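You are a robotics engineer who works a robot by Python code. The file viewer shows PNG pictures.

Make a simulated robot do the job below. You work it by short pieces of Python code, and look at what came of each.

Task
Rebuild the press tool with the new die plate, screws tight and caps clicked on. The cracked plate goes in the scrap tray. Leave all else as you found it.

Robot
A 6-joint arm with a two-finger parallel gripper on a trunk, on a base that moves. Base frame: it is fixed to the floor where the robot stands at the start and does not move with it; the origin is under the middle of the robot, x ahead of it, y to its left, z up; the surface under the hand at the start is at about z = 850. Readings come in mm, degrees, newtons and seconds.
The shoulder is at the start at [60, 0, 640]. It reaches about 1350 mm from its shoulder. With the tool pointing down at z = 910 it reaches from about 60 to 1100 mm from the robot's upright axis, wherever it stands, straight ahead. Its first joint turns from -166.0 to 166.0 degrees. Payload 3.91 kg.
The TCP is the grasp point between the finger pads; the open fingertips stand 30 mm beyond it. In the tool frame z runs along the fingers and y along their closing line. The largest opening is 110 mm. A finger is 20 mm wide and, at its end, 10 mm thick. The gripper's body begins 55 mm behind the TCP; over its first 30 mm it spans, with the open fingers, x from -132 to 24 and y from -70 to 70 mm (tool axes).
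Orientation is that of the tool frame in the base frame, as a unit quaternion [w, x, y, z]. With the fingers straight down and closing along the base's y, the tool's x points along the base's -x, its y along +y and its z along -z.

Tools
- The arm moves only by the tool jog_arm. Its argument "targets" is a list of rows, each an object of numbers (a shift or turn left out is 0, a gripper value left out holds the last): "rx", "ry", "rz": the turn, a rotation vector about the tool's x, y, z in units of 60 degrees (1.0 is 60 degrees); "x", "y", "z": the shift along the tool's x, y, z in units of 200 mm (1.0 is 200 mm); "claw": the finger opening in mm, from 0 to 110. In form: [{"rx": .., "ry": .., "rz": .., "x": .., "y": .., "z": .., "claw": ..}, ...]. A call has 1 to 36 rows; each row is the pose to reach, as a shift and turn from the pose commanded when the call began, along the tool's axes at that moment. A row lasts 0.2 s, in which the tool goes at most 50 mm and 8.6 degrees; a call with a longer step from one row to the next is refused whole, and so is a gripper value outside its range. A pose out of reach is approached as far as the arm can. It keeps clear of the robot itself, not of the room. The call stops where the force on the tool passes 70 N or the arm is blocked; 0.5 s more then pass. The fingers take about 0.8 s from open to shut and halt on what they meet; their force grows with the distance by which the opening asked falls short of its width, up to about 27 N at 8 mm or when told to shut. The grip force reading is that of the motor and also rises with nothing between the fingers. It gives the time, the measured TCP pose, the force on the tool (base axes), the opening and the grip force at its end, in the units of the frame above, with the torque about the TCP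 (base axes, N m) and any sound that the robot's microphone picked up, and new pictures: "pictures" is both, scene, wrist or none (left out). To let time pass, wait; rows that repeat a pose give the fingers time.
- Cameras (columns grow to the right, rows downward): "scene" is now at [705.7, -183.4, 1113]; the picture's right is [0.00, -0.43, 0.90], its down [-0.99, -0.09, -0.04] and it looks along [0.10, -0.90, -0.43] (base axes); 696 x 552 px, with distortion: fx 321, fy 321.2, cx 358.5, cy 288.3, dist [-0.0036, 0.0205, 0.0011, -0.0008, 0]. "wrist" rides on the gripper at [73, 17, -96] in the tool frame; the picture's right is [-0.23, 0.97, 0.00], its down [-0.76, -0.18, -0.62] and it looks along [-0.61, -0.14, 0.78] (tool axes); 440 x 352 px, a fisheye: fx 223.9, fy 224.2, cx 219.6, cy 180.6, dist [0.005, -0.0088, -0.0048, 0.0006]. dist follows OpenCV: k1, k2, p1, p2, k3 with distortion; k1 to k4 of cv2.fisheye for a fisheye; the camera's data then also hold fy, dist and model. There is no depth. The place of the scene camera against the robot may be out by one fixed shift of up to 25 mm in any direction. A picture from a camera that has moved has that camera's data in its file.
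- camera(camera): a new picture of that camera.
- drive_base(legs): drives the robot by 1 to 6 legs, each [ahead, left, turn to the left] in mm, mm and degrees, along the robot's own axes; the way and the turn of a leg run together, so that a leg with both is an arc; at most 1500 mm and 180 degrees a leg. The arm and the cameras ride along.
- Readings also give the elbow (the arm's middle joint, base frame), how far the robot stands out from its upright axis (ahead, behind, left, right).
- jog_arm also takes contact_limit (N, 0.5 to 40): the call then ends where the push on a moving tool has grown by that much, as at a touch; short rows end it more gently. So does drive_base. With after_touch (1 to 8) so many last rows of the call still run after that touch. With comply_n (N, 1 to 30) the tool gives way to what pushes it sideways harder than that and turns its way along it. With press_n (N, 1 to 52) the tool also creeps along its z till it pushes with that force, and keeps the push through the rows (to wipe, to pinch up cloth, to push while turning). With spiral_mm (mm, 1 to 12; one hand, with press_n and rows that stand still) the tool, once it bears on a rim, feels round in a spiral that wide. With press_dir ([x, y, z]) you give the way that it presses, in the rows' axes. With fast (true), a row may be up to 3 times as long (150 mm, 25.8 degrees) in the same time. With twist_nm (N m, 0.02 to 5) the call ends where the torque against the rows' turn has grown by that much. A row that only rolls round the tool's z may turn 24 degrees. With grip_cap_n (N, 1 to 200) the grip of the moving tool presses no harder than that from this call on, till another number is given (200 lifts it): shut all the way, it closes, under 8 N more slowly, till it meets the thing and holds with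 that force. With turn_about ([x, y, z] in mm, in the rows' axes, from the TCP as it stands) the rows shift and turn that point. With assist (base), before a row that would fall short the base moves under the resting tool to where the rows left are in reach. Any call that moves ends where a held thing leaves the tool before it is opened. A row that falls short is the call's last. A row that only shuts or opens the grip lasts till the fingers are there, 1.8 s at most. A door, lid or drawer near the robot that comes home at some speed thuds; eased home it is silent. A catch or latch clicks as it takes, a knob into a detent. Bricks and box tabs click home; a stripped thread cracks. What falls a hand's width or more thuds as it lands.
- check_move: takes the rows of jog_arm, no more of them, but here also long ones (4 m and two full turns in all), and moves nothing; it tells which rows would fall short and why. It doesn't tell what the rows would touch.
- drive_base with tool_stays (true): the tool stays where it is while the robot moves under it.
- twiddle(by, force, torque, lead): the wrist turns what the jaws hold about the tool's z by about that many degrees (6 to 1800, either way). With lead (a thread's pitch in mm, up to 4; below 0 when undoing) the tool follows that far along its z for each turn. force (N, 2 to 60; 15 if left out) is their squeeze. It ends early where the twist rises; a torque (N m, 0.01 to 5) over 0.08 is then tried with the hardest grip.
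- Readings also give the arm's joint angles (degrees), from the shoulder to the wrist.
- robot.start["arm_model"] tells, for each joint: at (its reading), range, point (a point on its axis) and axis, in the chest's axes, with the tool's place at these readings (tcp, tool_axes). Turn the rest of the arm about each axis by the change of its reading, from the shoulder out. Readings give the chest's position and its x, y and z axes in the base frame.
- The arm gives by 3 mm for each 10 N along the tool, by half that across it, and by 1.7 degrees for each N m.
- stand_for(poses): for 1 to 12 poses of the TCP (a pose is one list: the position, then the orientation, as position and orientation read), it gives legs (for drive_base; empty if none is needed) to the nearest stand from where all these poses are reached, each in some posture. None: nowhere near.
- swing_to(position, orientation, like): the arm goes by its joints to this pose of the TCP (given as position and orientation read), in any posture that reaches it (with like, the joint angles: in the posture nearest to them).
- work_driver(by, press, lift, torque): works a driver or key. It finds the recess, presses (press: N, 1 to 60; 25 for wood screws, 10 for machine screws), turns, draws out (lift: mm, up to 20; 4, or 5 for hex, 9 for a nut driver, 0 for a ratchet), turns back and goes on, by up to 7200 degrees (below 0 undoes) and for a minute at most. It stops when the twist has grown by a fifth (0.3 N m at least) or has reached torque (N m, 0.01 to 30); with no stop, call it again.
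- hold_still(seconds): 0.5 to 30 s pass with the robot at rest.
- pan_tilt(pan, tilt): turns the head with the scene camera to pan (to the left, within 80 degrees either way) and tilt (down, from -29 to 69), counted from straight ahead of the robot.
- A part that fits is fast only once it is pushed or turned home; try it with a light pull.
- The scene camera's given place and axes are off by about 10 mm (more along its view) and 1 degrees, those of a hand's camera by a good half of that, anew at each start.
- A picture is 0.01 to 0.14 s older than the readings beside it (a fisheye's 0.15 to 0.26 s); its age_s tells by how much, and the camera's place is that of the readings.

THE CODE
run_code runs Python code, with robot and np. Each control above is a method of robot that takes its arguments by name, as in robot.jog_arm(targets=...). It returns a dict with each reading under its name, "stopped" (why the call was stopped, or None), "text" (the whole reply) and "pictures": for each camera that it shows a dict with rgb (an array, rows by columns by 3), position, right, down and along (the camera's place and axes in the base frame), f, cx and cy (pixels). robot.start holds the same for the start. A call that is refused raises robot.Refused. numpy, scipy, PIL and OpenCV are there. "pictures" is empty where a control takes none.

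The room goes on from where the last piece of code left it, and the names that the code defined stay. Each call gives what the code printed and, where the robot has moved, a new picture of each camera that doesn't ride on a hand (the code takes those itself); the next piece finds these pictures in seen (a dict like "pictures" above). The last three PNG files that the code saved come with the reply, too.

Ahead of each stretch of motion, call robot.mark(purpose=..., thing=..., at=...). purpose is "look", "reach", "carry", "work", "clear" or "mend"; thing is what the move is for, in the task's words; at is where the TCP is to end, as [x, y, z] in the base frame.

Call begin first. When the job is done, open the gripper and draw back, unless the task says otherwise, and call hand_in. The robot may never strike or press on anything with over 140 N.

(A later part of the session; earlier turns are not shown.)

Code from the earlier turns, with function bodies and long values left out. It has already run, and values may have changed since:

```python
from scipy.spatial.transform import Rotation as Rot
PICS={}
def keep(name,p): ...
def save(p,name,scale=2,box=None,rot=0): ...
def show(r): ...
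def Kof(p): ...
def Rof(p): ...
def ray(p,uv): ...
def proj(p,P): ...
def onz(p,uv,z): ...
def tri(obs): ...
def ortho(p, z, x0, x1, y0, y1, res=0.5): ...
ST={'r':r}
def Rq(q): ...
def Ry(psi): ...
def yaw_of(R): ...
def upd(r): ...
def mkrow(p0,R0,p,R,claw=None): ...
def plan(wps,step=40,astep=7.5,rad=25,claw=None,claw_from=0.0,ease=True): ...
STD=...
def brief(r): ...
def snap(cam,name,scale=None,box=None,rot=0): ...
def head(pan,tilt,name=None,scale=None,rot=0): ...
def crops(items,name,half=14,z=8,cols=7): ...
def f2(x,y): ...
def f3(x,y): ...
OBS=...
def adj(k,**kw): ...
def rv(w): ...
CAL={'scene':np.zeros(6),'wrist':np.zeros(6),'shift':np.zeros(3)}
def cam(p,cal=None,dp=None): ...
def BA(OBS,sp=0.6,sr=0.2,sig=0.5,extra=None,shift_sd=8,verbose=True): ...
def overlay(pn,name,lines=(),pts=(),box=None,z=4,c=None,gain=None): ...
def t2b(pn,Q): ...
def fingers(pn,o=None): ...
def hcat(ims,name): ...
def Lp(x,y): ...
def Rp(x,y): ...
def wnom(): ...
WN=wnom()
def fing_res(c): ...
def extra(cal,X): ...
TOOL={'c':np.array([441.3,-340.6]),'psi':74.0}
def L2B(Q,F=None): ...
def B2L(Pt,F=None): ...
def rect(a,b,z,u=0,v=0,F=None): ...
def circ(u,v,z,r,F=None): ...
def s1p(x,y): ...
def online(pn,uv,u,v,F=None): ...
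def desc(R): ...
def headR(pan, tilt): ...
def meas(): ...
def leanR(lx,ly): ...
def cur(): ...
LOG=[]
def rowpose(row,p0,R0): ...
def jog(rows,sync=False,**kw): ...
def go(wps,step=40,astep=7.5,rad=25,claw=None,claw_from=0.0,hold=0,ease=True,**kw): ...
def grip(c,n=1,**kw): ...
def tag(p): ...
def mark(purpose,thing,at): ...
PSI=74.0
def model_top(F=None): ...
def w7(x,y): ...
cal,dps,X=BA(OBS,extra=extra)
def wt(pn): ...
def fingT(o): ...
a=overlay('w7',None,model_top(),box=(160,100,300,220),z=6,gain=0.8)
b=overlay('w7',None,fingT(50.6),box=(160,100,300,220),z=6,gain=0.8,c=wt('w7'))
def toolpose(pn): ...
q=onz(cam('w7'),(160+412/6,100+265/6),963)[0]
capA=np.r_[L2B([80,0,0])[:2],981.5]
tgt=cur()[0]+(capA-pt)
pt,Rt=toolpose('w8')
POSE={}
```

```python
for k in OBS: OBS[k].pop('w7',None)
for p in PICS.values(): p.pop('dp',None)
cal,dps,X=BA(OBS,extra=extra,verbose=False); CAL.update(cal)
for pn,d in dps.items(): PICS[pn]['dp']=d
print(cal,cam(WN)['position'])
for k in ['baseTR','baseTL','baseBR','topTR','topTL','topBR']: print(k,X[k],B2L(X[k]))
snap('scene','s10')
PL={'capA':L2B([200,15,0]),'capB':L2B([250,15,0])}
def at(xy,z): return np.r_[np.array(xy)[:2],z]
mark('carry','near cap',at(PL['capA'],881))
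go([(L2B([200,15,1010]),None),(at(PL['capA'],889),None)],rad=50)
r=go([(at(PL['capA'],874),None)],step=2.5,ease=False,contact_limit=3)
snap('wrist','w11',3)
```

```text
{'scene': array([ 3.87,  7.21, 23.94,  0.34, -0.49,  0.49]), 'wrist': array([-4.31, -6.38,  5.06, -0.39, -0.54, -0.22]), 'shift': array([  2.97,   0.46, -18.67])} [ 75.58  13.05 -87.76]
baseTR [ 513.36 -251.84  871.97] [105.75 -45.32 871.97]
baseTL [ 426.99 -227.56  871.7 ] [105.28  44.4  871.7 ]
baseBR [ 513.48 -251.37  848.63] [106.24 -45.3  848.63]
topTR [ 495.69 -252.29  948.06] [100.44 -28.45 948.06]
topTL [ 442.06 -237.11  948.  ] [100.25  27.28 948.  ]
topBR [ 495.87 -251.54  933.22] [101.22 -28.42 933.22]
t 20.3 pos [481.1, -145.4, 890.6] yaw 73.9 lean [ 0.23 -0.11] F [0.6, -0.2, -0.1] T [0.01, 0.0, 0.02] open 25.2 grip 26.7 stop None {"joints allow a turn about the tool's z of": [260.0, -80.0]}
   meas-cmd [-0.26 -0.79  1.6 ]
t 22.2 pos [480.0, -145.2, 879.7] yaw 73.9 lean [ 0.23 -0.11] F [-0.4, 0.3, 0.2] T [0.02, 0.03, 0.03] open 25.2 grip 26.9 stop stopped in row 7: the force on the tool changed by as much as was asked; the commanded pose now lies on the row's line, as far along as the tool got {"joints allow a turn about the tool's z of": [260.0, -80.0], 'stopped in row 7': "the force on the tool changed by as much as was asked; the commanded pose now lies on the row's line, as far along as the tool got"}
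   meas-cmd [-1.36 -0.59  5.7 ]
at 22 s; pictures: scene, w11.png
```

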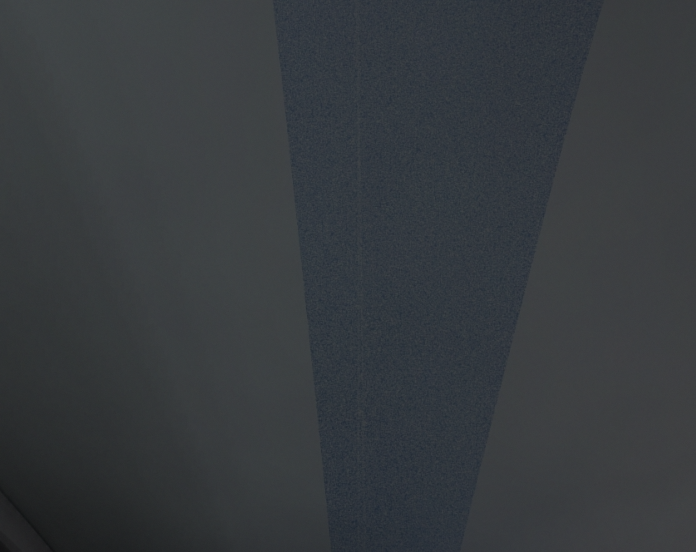

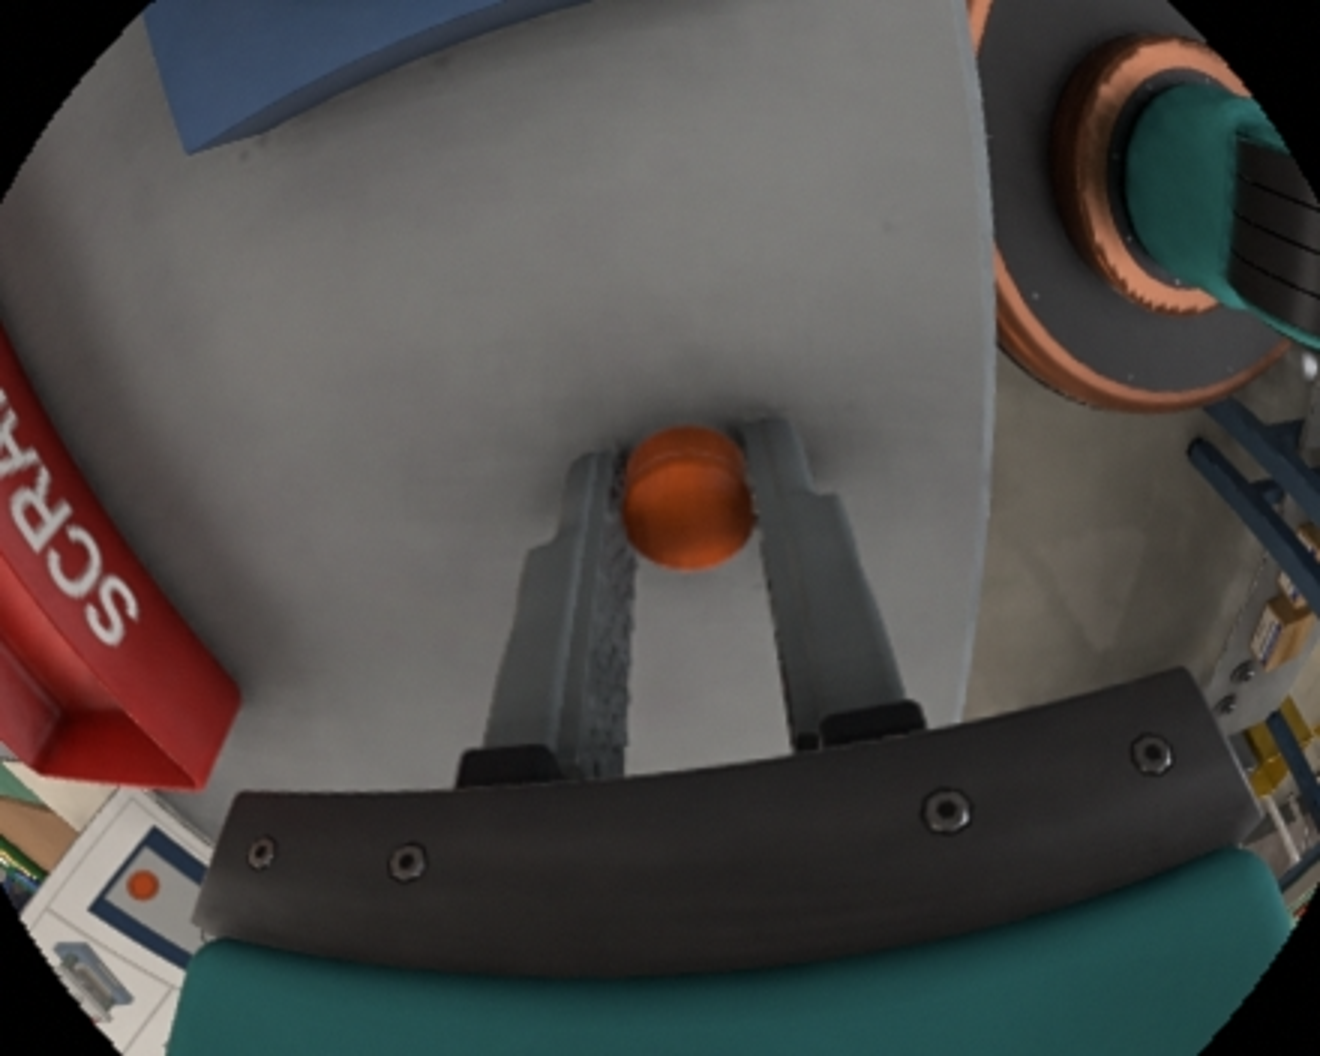

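```python
import re
def jog(rows,sync=False,**kw):
    p0,R0=cur(); r=upd(robot.jog_arm(targets=rows,**kw))
    pe,Re=rowpose(rows[-1],p0,R0); pm,Rm=meas()
    if r['stopped'] and "row's line" in r['stopped']:
        k=int(re.search(r'row (\d+)',r['stopped']).group(1)); k=min(k,len(rows))
        pb,Rb=rowpose(rows[k-1],p0,R0); pa=rowpose(rows[k-2],p0,R0)[0] if k>1 else p0
        d=pb-pa; n=np.linalg.norm(d)
        if n<1e-3: d=pe-p0; n=np.linalg.norm(d)+1e-9
        d/=n; ST['cmd']=(pa+d*((pm-pa)@d),Rb)
    elif 'press_n' in kw and not sync and 'spiral_mm' not in kw and 'comply_n' not in kw:
        ST['cmd']=(pe+Re[:,2]*((pm-pe)@Re[:,2]),Re)
    elif r['stopped'] or sync or any(k in kw for k in('press_n','comply_n')):
        ang=np.degrees(Rot.from_matrix(Re.T@Rm).magnitude())
        ST['cmd']=(pm-BIAS,Re if ang<0.6 else Rm)
    else: ST['cmd']=(pe,Re)
    LOG.append((ST['cmd'],pm,Rm)); brief(r); print('   meas-cmd',(pm-cur()[0]).round(2),'cmd local',B2L(cur()[0])); return r
def brief(r):
    R=Rq(r['orientation'])
    print('t',r['time_s'],'pos',r['position'],'yaw %.1f'%yaw_of(R),'lean',np.round(np.degrees(R[:2,2]),2),'F',r['ft_force'],'T',r['wrist_torque'],'open',r['opening'],'grip',r['grasp_force'],'stop',r['stopped'],{k:v for k,v in r.items() if k not in STD and not k.startswith('stopped') and not k.startswith('joints allow')})
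BIAS=np.array([-1.4,-0.3,0.0])
ST['cmd']=(at(PL['capA'],879.7),Ry(PSI)); PL['capA']=cur()[0].copy()
TOOL['c']=np.array([441.2,-340.6])
print('capA grip cmd local',B2L(POSE['capA']))
mark('clear','near cap',at(PL['capA'],930))
grip(48)
mark('reach','far cap',L2B([-80,0,981.5]))
go([(at(PL['capA'],1025),None),(L2B([-80,0,1025]),None),(L2B([-80,0,1006]),None)],rad=60,hold=2)
snap('wrist','w12'); snap('scene','s12')
pt,Rt=toolpose('w12'); print(B2L(pt),desc(Rt))
overlay('w12','a.png',[circ(-80,0,951,13),circ(-80,0,964,13),rect(100,28,948),rect(105,45,872),circ(0,0,982,12)],box=(150,80,310,260),z=6,gain=0.8)
```

```text
capA grip cmd local [ 79.93  -0.32 981.16]
t 22.8 pos [479.9, -145.2, 879.7] yaw 73.9 lean [ 0.07 -0.09] F [-0.2, 0.0, 0.1] T [0.02, 0.02, 0.01] open 47.8 grip 0.0 stop None {'mean force': [0.41, 0.2, 0.43]}
   meas-cmd [-1.46 -0.59  0.  ] cmd local [199.46  15.42 879.7 ]
t 25.8 pos [418.2, -420.4, 1006.5] yaw 73.9 lean [0.09 0.07] F [0.1, -0.1, 0.6] T [0.04, 0.01, 0.01] open 47.8 grip 0.0 stop None {'mean force': [0.08, -0.55, -0.59]}
   meas-cmd [-0.95 -2.9   0.5 ] cmd local [ -80.    0. 1006.]
[ -82.36    0.97 1006.23] yaw 74.01 lean [ 0.28 -0.04]
at 26 s; pictures: scene, a.png
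```

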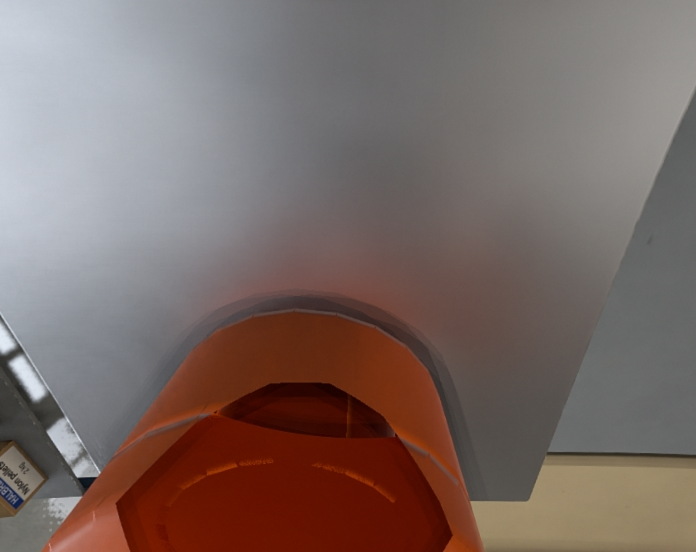

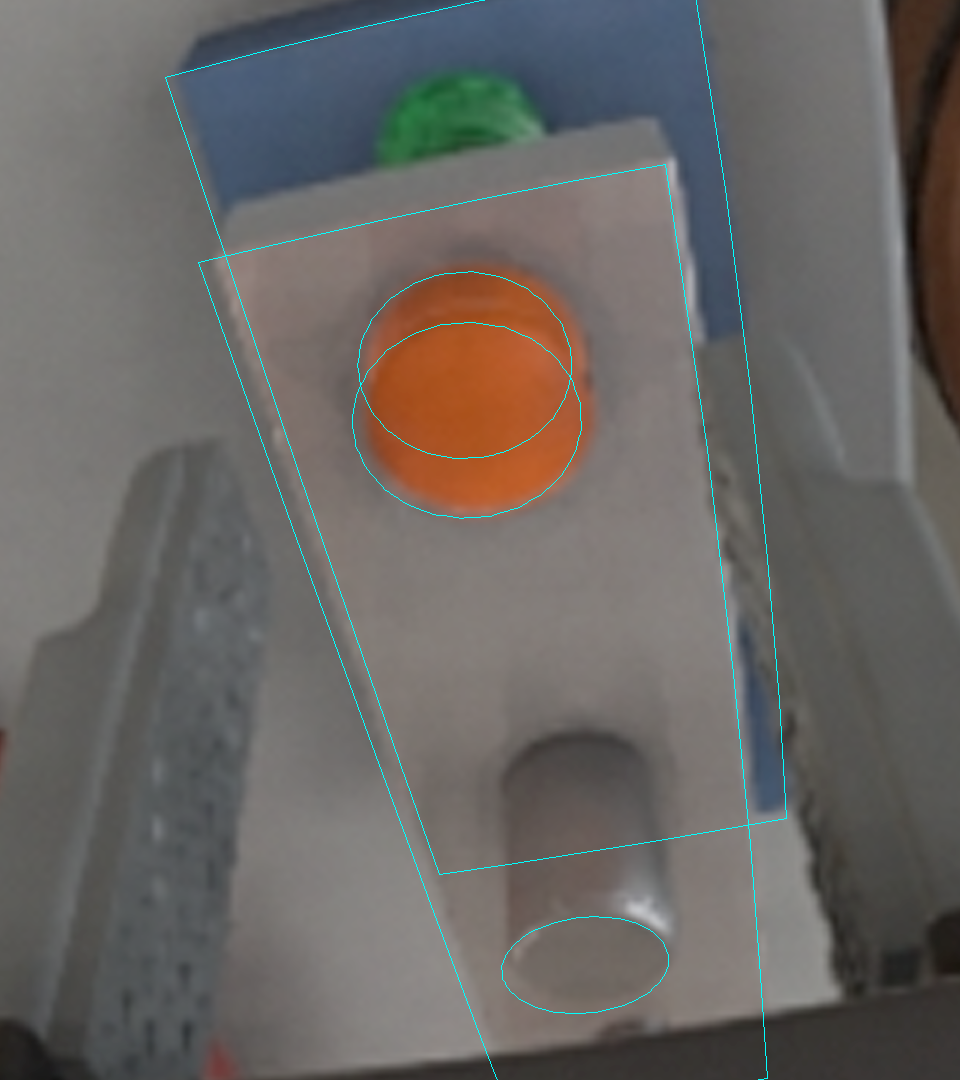

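```python
def dl(du,dv,dz=0,F=None): return L2B([du,dv,dz],F)-L2B([0,0,0],F)
tgt=at(cur()[0]+dl(2.1,0.4),981.2)
go([(tgt,None)],step=20)
POSE['capB']=cur()[0].copy()
mark('work','far cap',cur()[0]+[0,0,30])
r=grip(0)
snap('wrist','w13')
go([(cur()[0]+[0,0,30],None)],step=6,hold=1)
snap('wrist','w14');snap('scene','s14')
hcat([overlay(n_,None,box=(160,100,300,240),z=6,gain=0.8) for n_ in ['w13','w14']],'a.png')
```

```text
t 26.8 pos [416.6, -416.5, 981.6] yaw 73.9 lean [ 0.07 -0.09] F [0.0, -0.7, -0.2] T [0.01, 0.01, -0.04] open 47.8 grip 0.1 stop None {}
   meas-cmd [-2.74 -1.13  0.4 ] cmd local [-77.9   0.4 981.2]
t 27.6 pos [416.7, -416.9, 982.0] yaw 73.9 lean [0. 0.] F [-1.0, -1.2, 0.9] T [-0.07, 0.04, 0.03] open 25.1 grip 27.2 stop None {'mean force': [-0.57, -0.42, 0.59]}
   meas-cmd [-2.64 -1.53  0.8 ] cmd local [-77.9   0.4 981.2]
t 29.4 pos [417.6, -415.6, 1012.7] yaw 73.9 lean [0. 0.] F [0.0, 0.5, -0.2] T [-0.01, 0.03, 0.02] open 25.1 grip 27.0 stop None {'heard': 'pop'}
   meas-cmd [-1.74 -0.23  1.5 ] cmd local [ -77.9    0.4 1011.2]
at 29 s; pictures: scene, a.png
```

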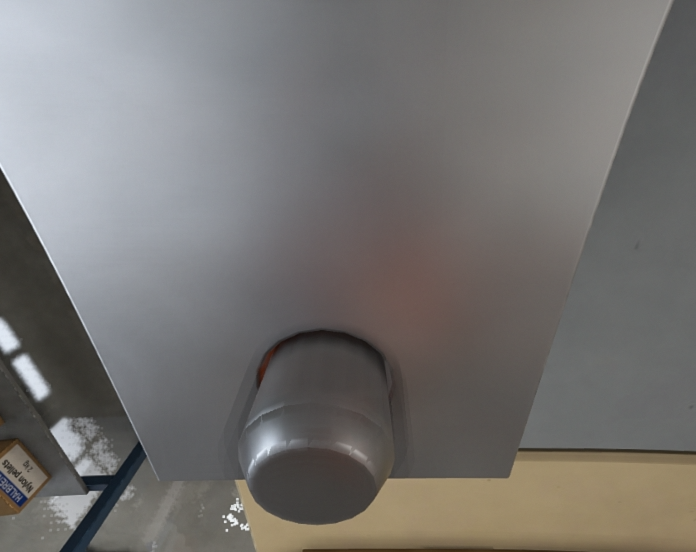

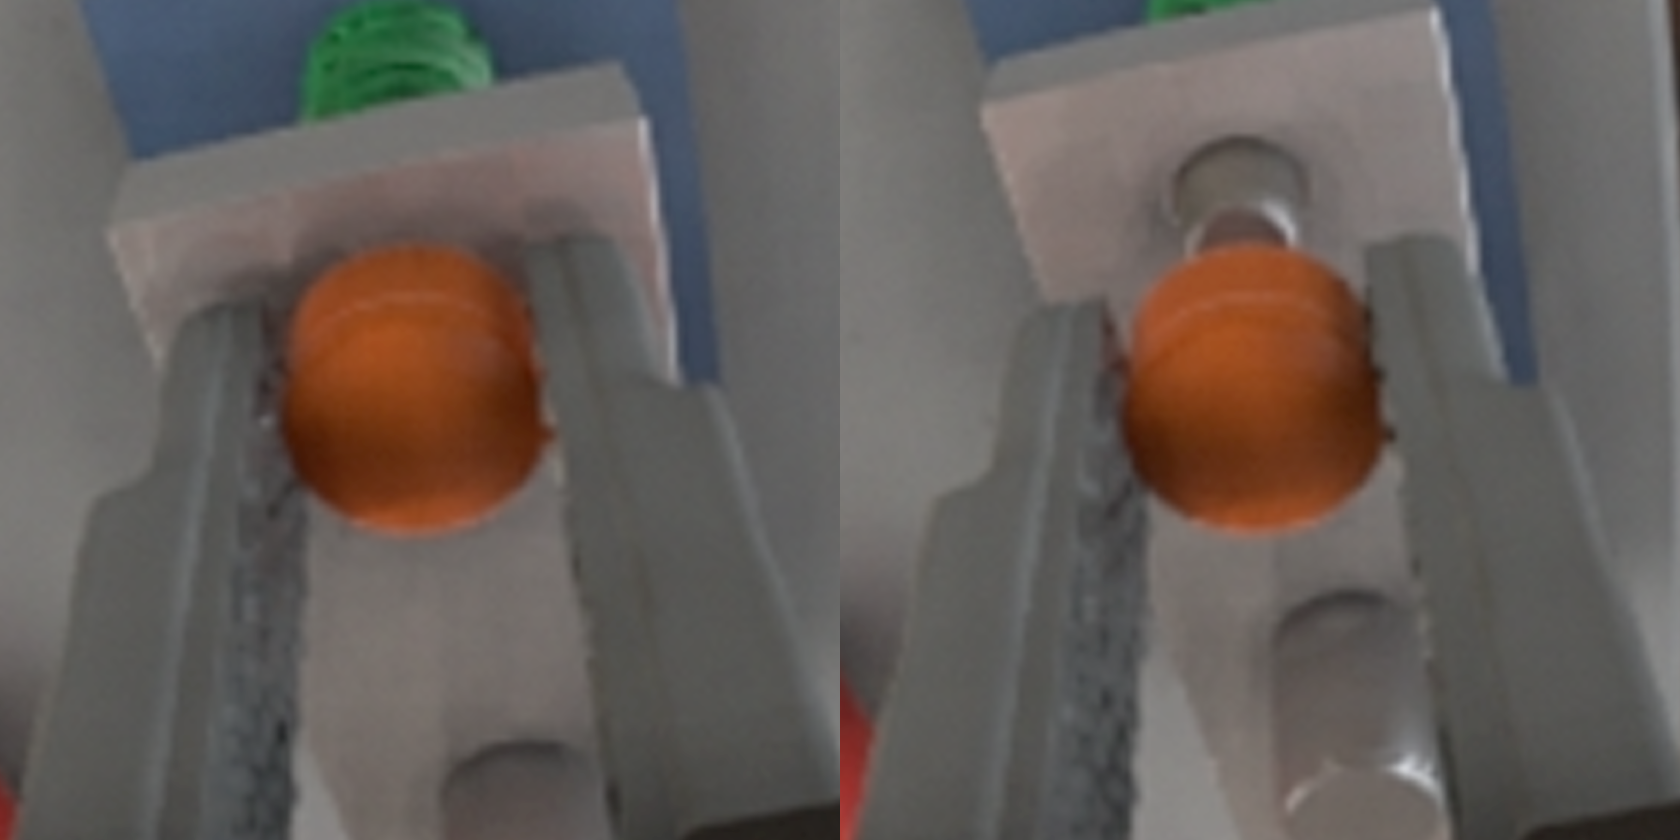

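```python
def path(*parts):
    """joins several planned stretches, each (wps, kwargs), into one list of rows"""
    p0,R0=cur(); rows=[]; keep_=ST['cmd']
    for wps,kw in parts:
        a,b=cur()
        if wps is None: rr=[dict(kw)]
        else: rr=plan(wps,**kw)
        for row in rr:
            p,R=rowpose(row,a,b); rows.append(mkrow(p0,R0,p,R,row.get('claw')))
        ST['cmd']=(p,R)
    ST['cmd']=keep_; return rows
mark('carry','far cap',at(PL['capB'],879.7))
jog(path(([(L2B([-70,0,1032]),None),(L2B([250,15,1032]),None),(at(PL['capB'],886),None)],dict(rad=70)),([(at(PL['capB'],879.3),None)],dict(step=3.5,ease=False))))
PL['capB']=cur()[0].copy()
mark('clear','far cap',at(PL['capB'],930))
grip(46)
snap('wrist','w15')
mark('reach','top plate',L2B([0,0,965]))
go([(at(PL['capB'],1030),None),(L2B([1,0,1030]),None),(L2B([1,0,1000]),None)],rad=60,claw=76,claw_from=0.3,hold=2)
snap('wrist','w16'); snap('scene','s16')
pt,Rt=toolpose('w16'); print(B2L(pt),desc(Rt))
overlay('w16','a.png',[circ(80,0,948,8),rect(100,28,948),rect(105,45,872),circ(0,0,982,12),circ(0,0,948,12)],box=(120,0,340,260),z=4,gain=0.8)
save(PICS['w15'],'b.png',2)
```

```text
t 32.8 pos [493.9, -98.5, 880.1] yaw 73.9 lean [0. 0.] F [0.1, -0.4, 0.0] T [0.02, 0.01, -0.01] open 25.1 grip 27.2 stop None {}
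   meas-cmd [-1.24 -1.95  0.8 ] cmd local [249.46  15.42 879.3 ]
t 33.4 pos [493.8, -98.4, 879.9] yaw 73.9 lean [0. 0.] F [-0.4, 0.5, 0.2] T [0.01, -0.02, 0.0] open 45.7 grip 0.0 stop None {'mean force': [-0.08, -0.21, 0.01]}
   meas-cmd [-1.34 -1.85  0.6 ] cmd local [249.46  15.42 879.3 ]
t 36.6 pos [440.8, -340.0, 1000.3] yaw 73.9 lean [0. 0.] F [-0.6, 0.0, -0.1] T [-0.02, 0.01, 0.0] open 76.2 grip 0.0 stop None {'mean force': [0.17, 0.06, -0.07]}
   meas-cmd [-0.68 -0.36  0.3 ] cmd local [   1.   -0. 1000.]
[  0.7    0.42 999.73] yaw 73.97 lean [0.15 0.03]
at 37 s; pictures: scene, a.png, b.png
```

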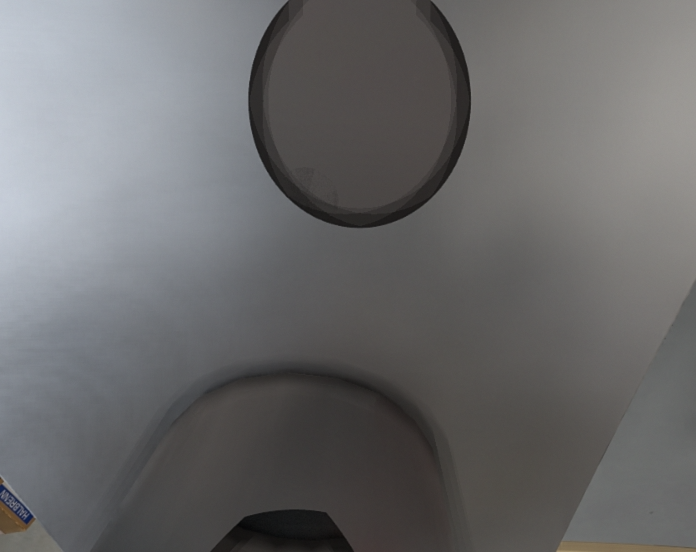

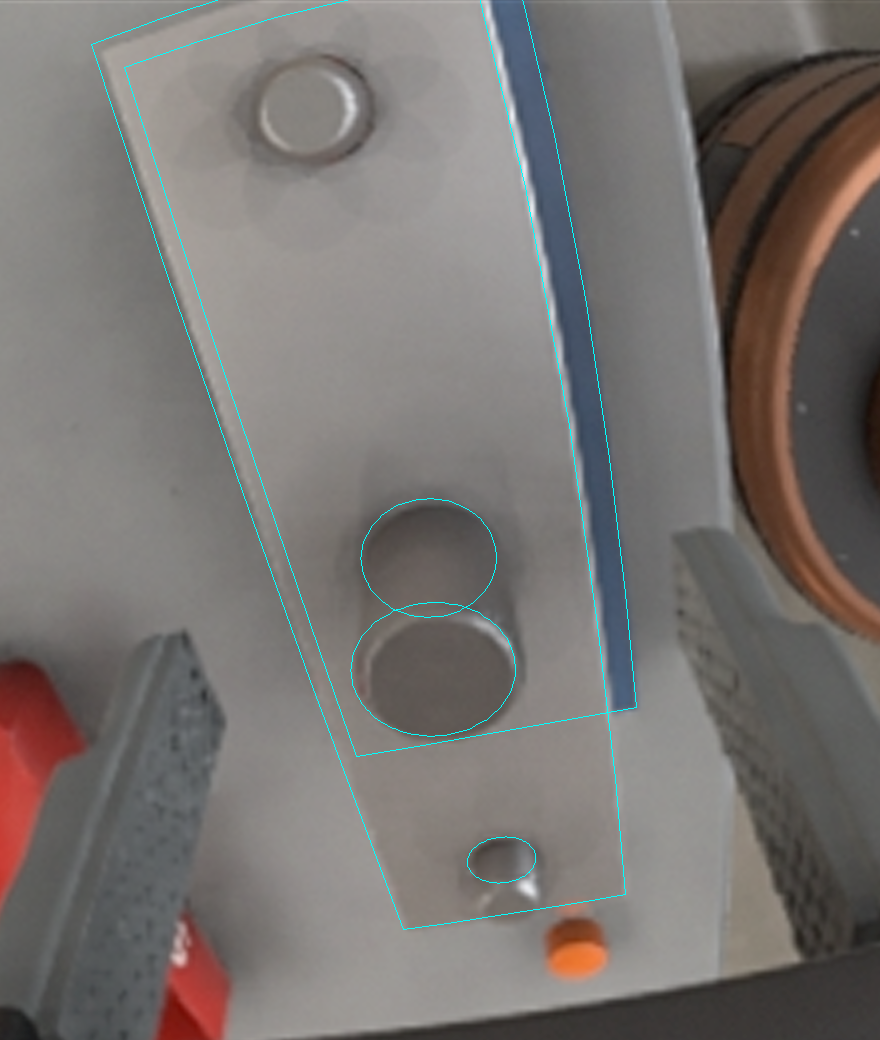

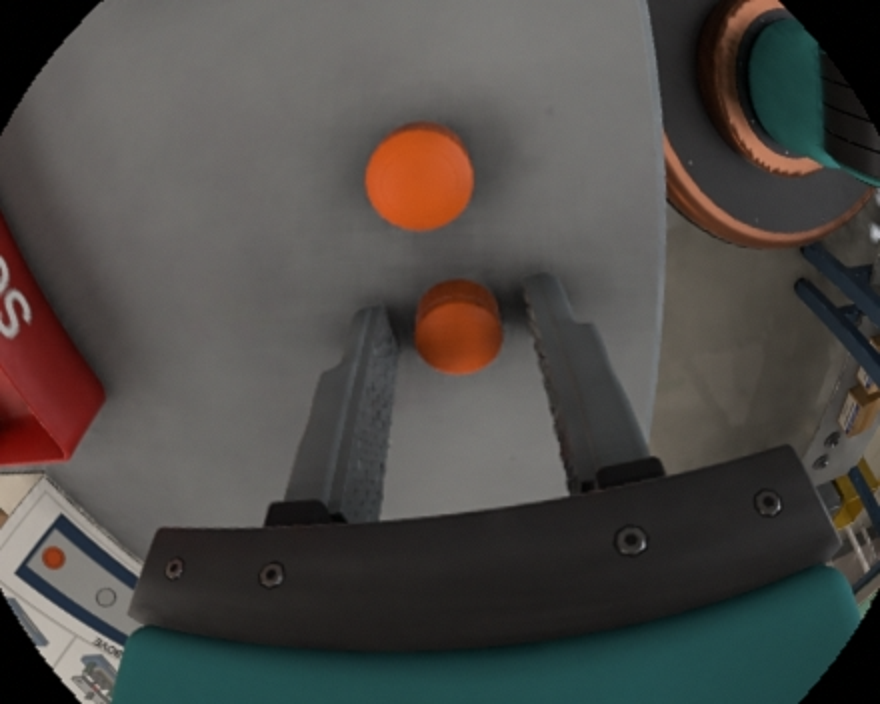

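```python
tgt=at(cur()[0]+dl(0,0.7),960)
go([(tgt,None)],step=20)
POSE['top']=cur()[0].copy()
mark('carry','top plate',cur()[0]+[0,0,80])
r=grip(0,n=2)
snap('wrist','w17')
r=go([(cur()[0]+[0,0,12],None)],step=4,hold=2,contact_limit=30)
snap('wrist','w18')
hcat([overlay(n_,None,box=(120,0,340,260),z=3.5,gain=0.8) for n_ in ['w17','w18']],'a.png')
```

```text
t 37.8 pos [438.6, -340.1, 961.3] yaw 73.9 lean [0. 0.] F [0.5, 0.3, -0.2] T [0.01, 0.03, 0.0] open 76.2 grip 0.1 stop None {}
   meas-cmd [-2.2  -0.65  1.3 ] cmd local [  1.    0.7 960. ]
t 38.6 pos [438.8, -340.0, 961.2] yaw 73.9 lean [-0.07  0.09] F [0.3, 2.8, 1.2] T [0.01, 0.02, -0.03] open 55.7 grip 27.2 stop None {'mean force': [-0.44, 0.85, 0.47]}
   meas-cmd [-2.   -0.55  1.2 ] cmd local [  1.    0.7 960. ]
t 40.2 pos [439.2, -339.3, 973.2] yaw 73.9 lean [-0.05  0.25] F [-0.2, 0.0, -5.3] T [0.01, 0.01, 0.02] open 55.7 grip 26.7 stop None {'mean force': [-0.04, 0.14, -5.98]}
   meas-cmd [-1.6   0.15  1.2 ] cmd local [  1.    0.7 972. ]
at 40 s; pictures: scene, a.png
```

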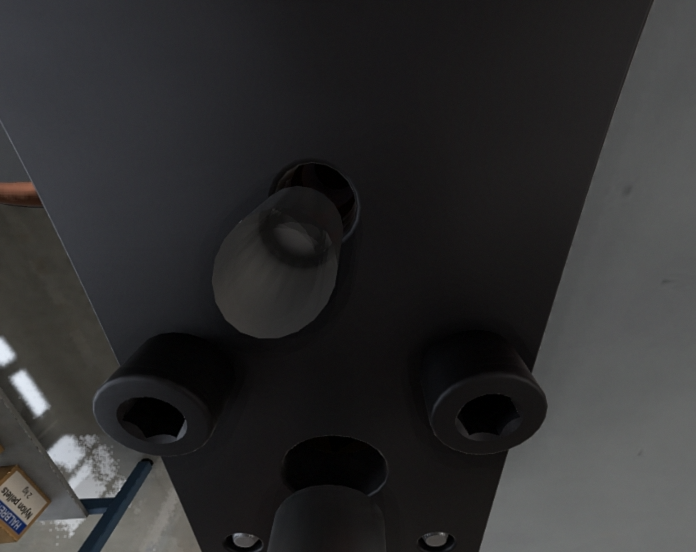

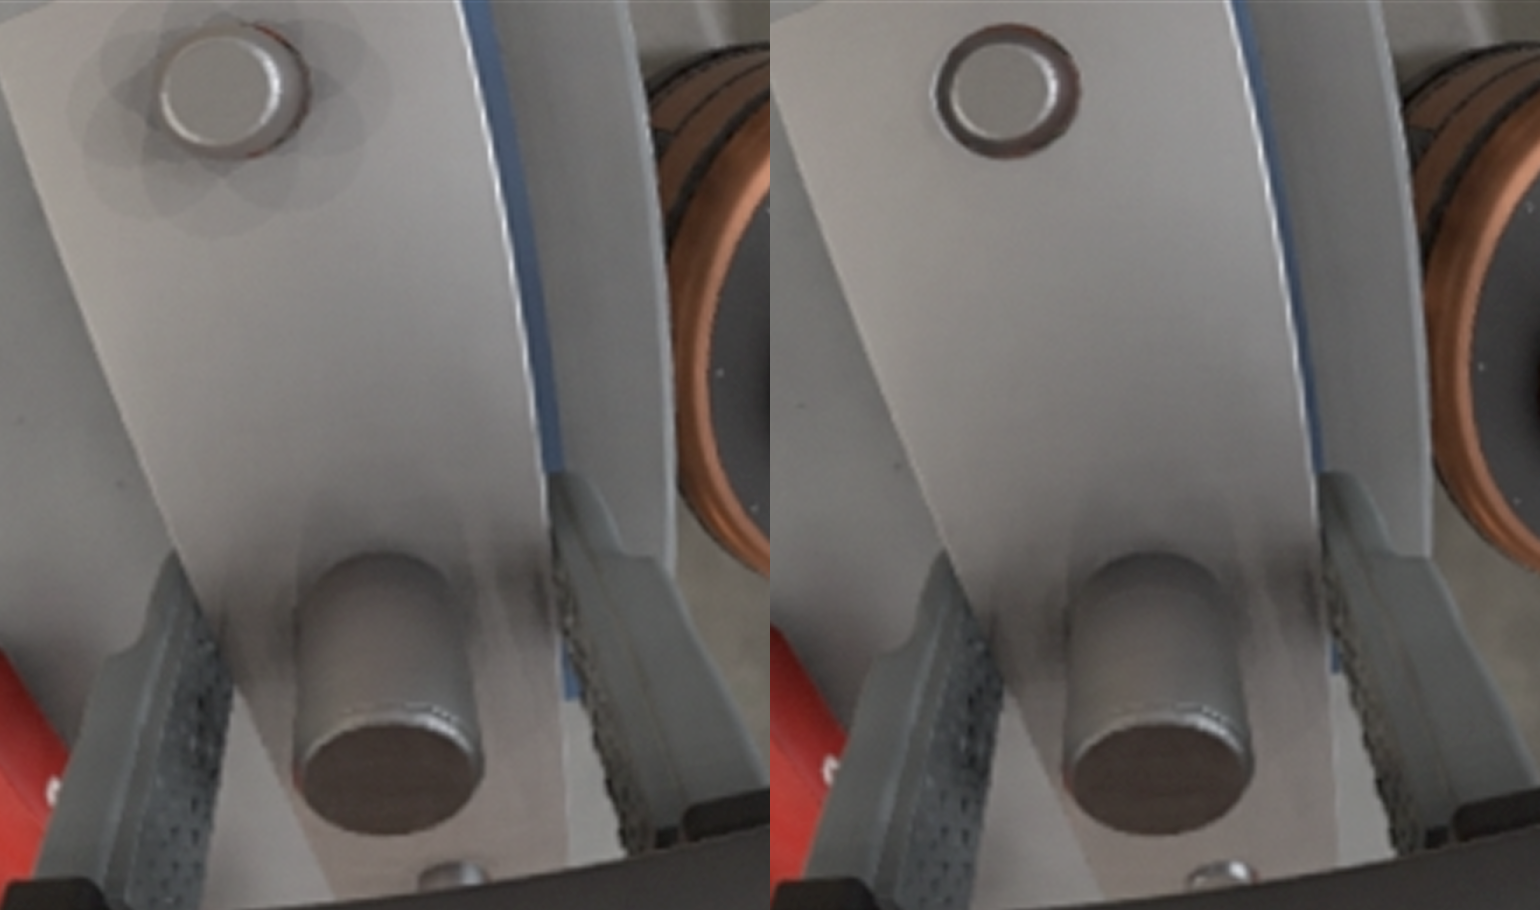

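```python
snap('scene','s18')
r=go([(cur()[0]+[0,0,25],None)],step=8,ease=False,hold=0)
r=go([(at(cur()[0],1040),None)],step=25,hold=2)
snap('wrist','w19'); snap('scene','s19')
c=cam('s5')
print([X[k] for k in ['crA','crB','crC','crD']])
q=onz(c,[f2(828,416),f2(906,407),f2(905,465),f2(827,484),f2(901,623),f2(830,662),f2(830,714),f2(900,670)],889); print(q,B2L(q))
print(B2L(onz(c,[f2(611,173),f2(889,214)],850)))
save(PICS['w19'],'b.png',2.5)
overlay('s18','a.png',z=2,gain=0.55)
```

```text
t 41.5 pos [439.5, -340.1, 999.0] yaw 73.9 lean [-0.05  0.25] F [-0.2, 0.1, -6.2] T [0.0, -0.03, 0.04] open 55.7 grip 27.0 stop None {}
   meas-cmd [-1.3  -0.65  2.  ] cmd local [  1.    0.7 997. ]
t 42.7 pos [439.2, -339.3, 1041.3] yaw 73.9 lean [-0.05  0.25] F [0.4, -0.8, -7.1] T [0.02, -0.02, 0.03] open 55.7 grip 27.7 stop None {'mean force': [-0.23, 0.23, -6.45]}
   meas-cmd [-1.6   0.15  1.3 ] cmd local [   1.     0.7 1040. ]
[array([ 870.59, -382.  ,  889.1 ]), array([ 861.22, -409.75,  890.  ]), array([ 796.81, -390.65,  887.58]), array([ 804.26, -359.99,  890.25])]
[[ 843.61 -246.34  889.  ]
 [ 907.63 -268.27  889.  ]
 [ 898.73 -296.88  889.  ]
 [ 832.91 -274.82  889.  ]
 [ 870.62 -382.5   889.  ]
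 [ 805.82 -360.59  889.  ]
 [ 796.34 -388.13  889.  ]
 [ 861.6  -410.72  889.  ]] [[ 201.53 -360.84  889.  ]
 [ 198.1  -428.43  889.  ]
 [ 168.14 -427.76  889.  ]
 [ 171.2  -358.41  889.  ]
 [  78.09 -424.34  889.  ]
 [  81.28 -356.    889.  ]
 [  52.2  -354.49  889.  ]
 [  48.47 -423.44  889.  ]]
[[ 297.49 -286.18  850.  ]
 [ 298.1  -476.73  850.  ]]
at 43 s; pictures: scene, b.png, a.png
```

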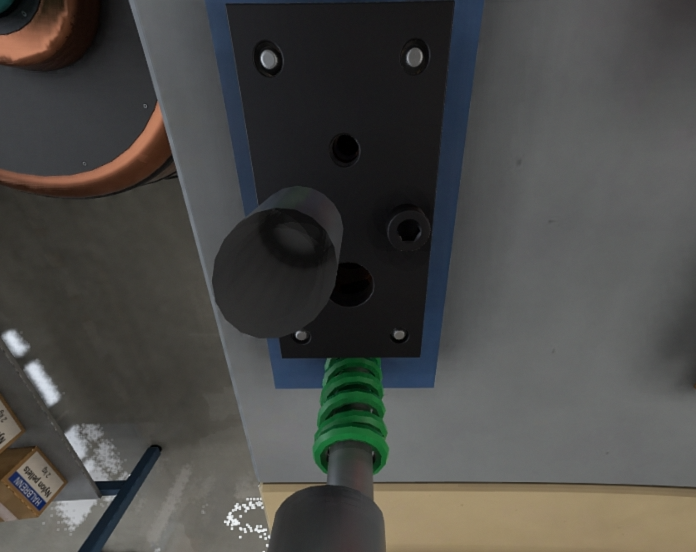

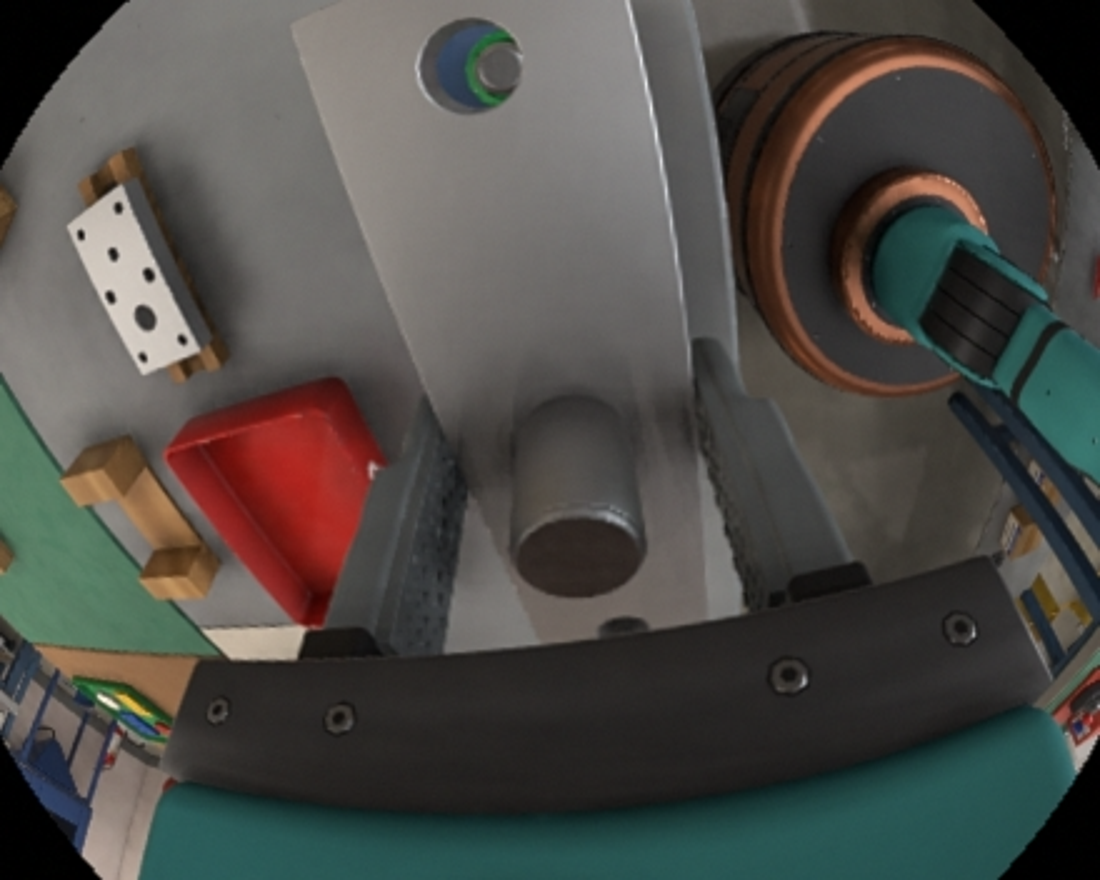

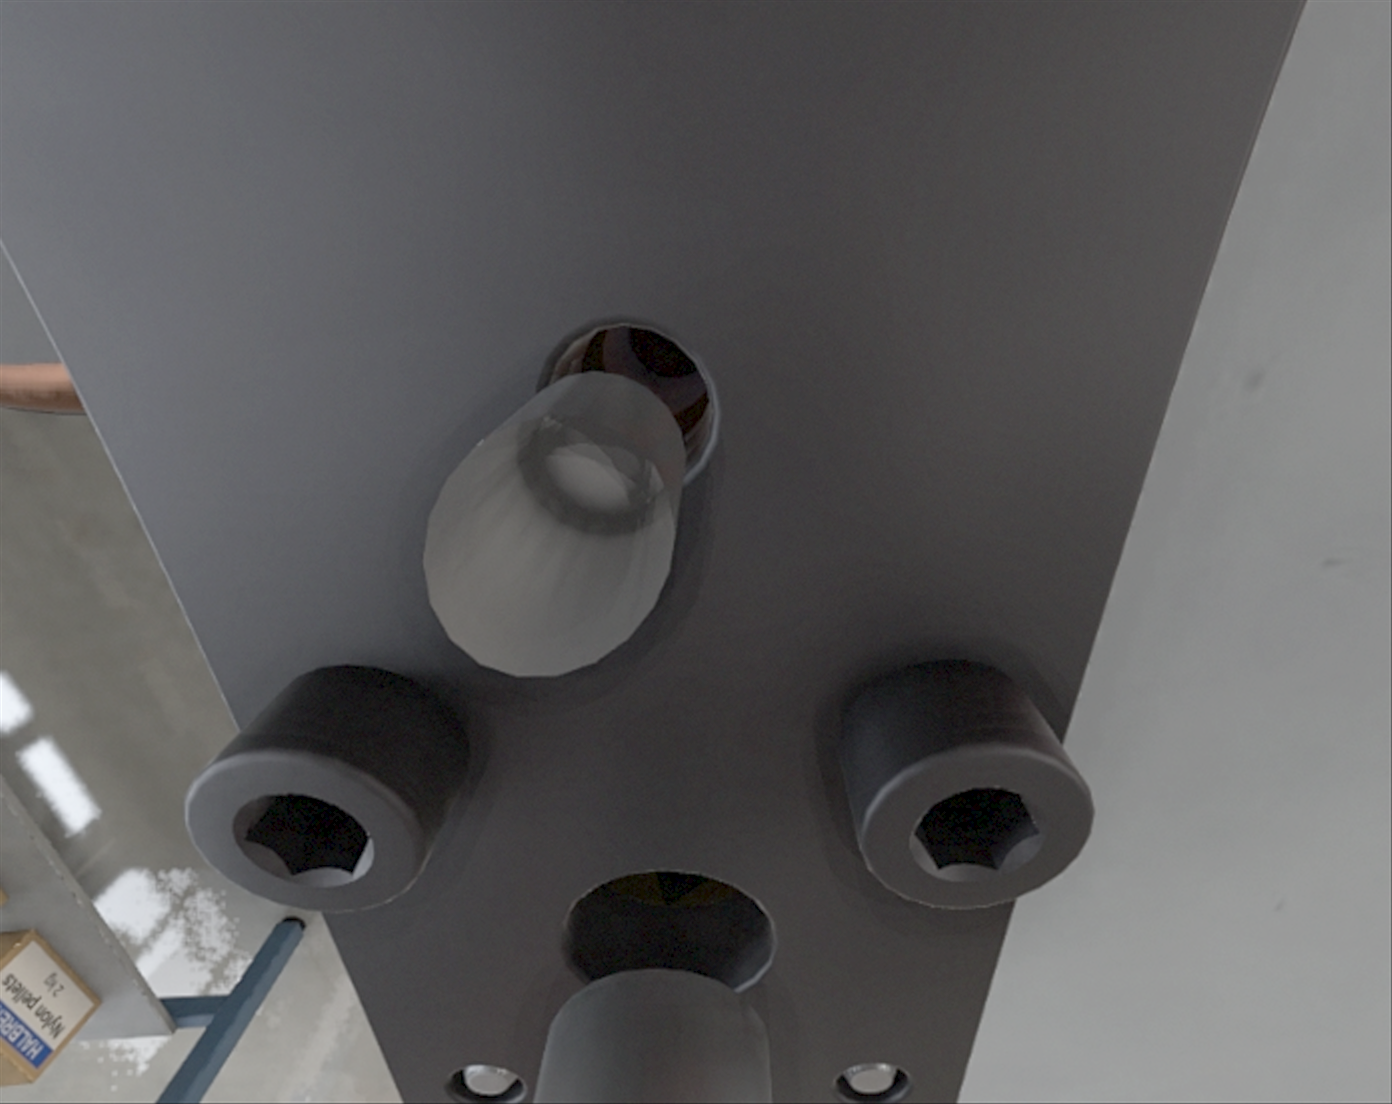

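```python
PL['top']=L2B([126,-391,0])
mark('carry','top plate',at(PL['top'],916))
go([(at(PL['top'],1030),None),(at(PL['top'],940),None)],step=35,rad=50,hold=1)
snap('wrist','w20'); snap('scene','s20')
CR={'c':L2B([125,-392,0])[:2],'psi':72.0}
overlay('w20','a.png',[rect(15,34.5,889,60,0,CR),rect(15,34.5,889,-60,0,CR)],z=2.5)
```

```text
t 46.1 pos [849.9, -327.9, 941.6] yaw 73.9 lean [0.25 0.05] F [0.1, -0.6, -7.5] T [-0.01, 0.01, 0.02] open 55.7 grip 26.8 stop None {}
   meas-cmd [-1.88 -0.64  1.6 ] cmd local [ 126. -391.  940.]
at 46 s; pictures: scene, a.png
```

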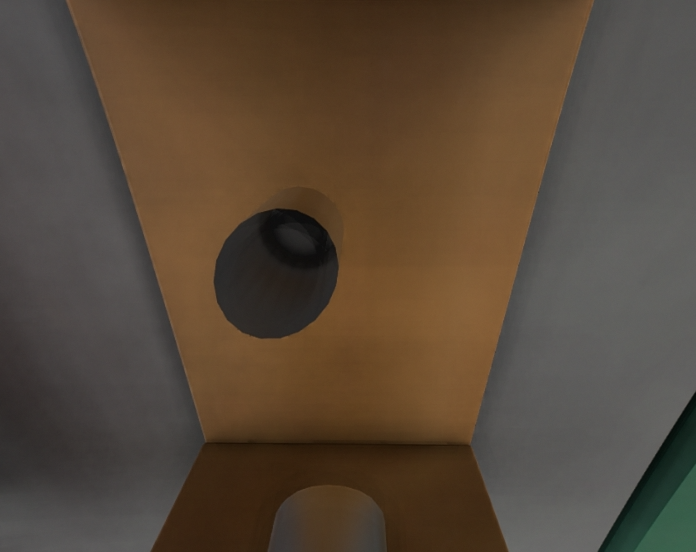

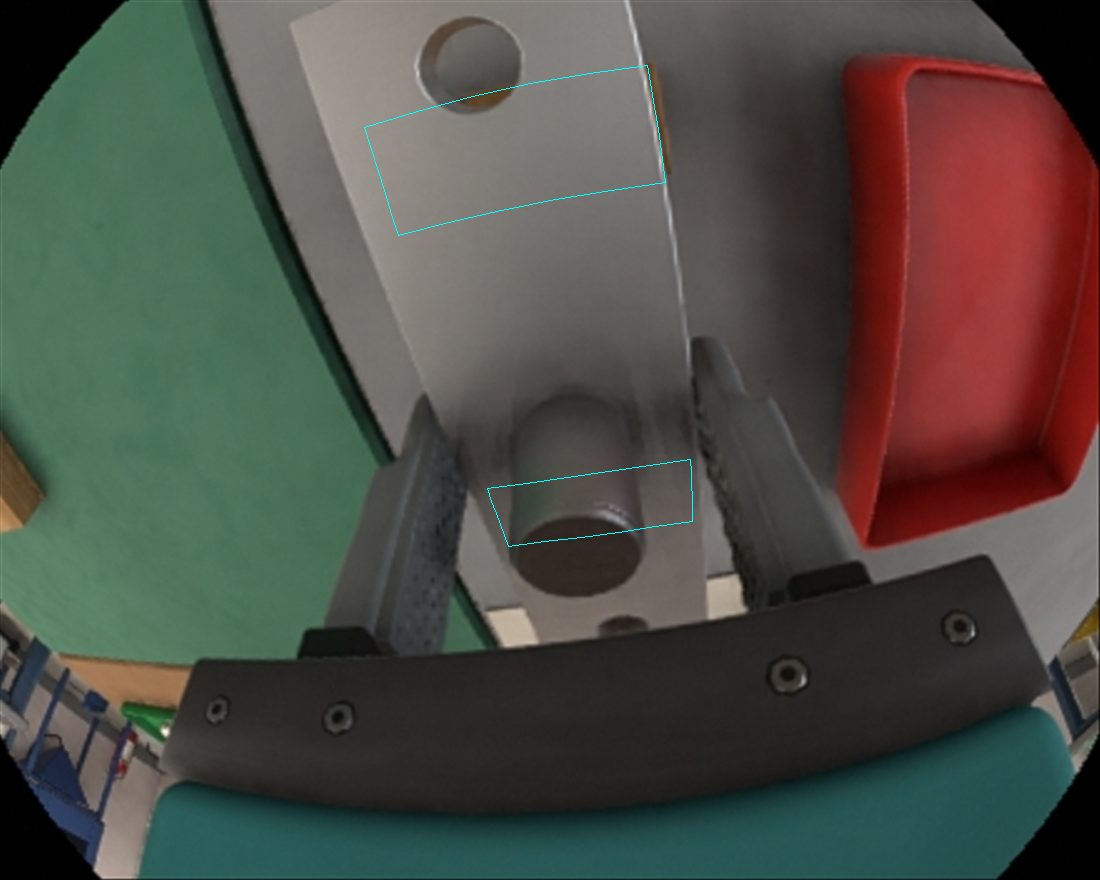

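```python
r=go([(at(cur()[0],908),None)],step=5,ease=False,contact_limit=5)
PL['top']=cur()[0].copy()
snap('wrist','w21')
print(tri([(cam('s0'),np.array((357,276))),(cam('s5'),np.array(f2(873,988)))]))
a=overlay('s0',None,box=(345,245,445,305),z=10,gain=0.8);a.save('a.png')
a=overlay('s5',None,box=(420,470,540,552),z=10,gain=0.8);a.save('b.png')
a=overlay('w0',None,box=(0,210,70,290),z=10,gain=0.8);a.save('c.png')
```

```text
t 48.1 pos [849.8, -328.2, 917.8] yaw 73.9 lean [ 0.16 -0.02] F [-0.6, 0.3, -6.2] T [-0.09, 0.07, 0.03] open 55.7 grip 27.7 stop stopped in row 7: the force on the tool changed by as much as was asked; the commanded pose now lies on the row's line, as far along as the tool got {}
   meas-cmd [-1.98 -0.94  0.  ] cmd local [ 126.  -391.   917.8]
(array([ 768.61, -609.22,  889.75]), [array([0.4, 0.2]), array([-0.2, -0.5])])
at 48 s; pictures: scene, a.png, b.png, c.png
```

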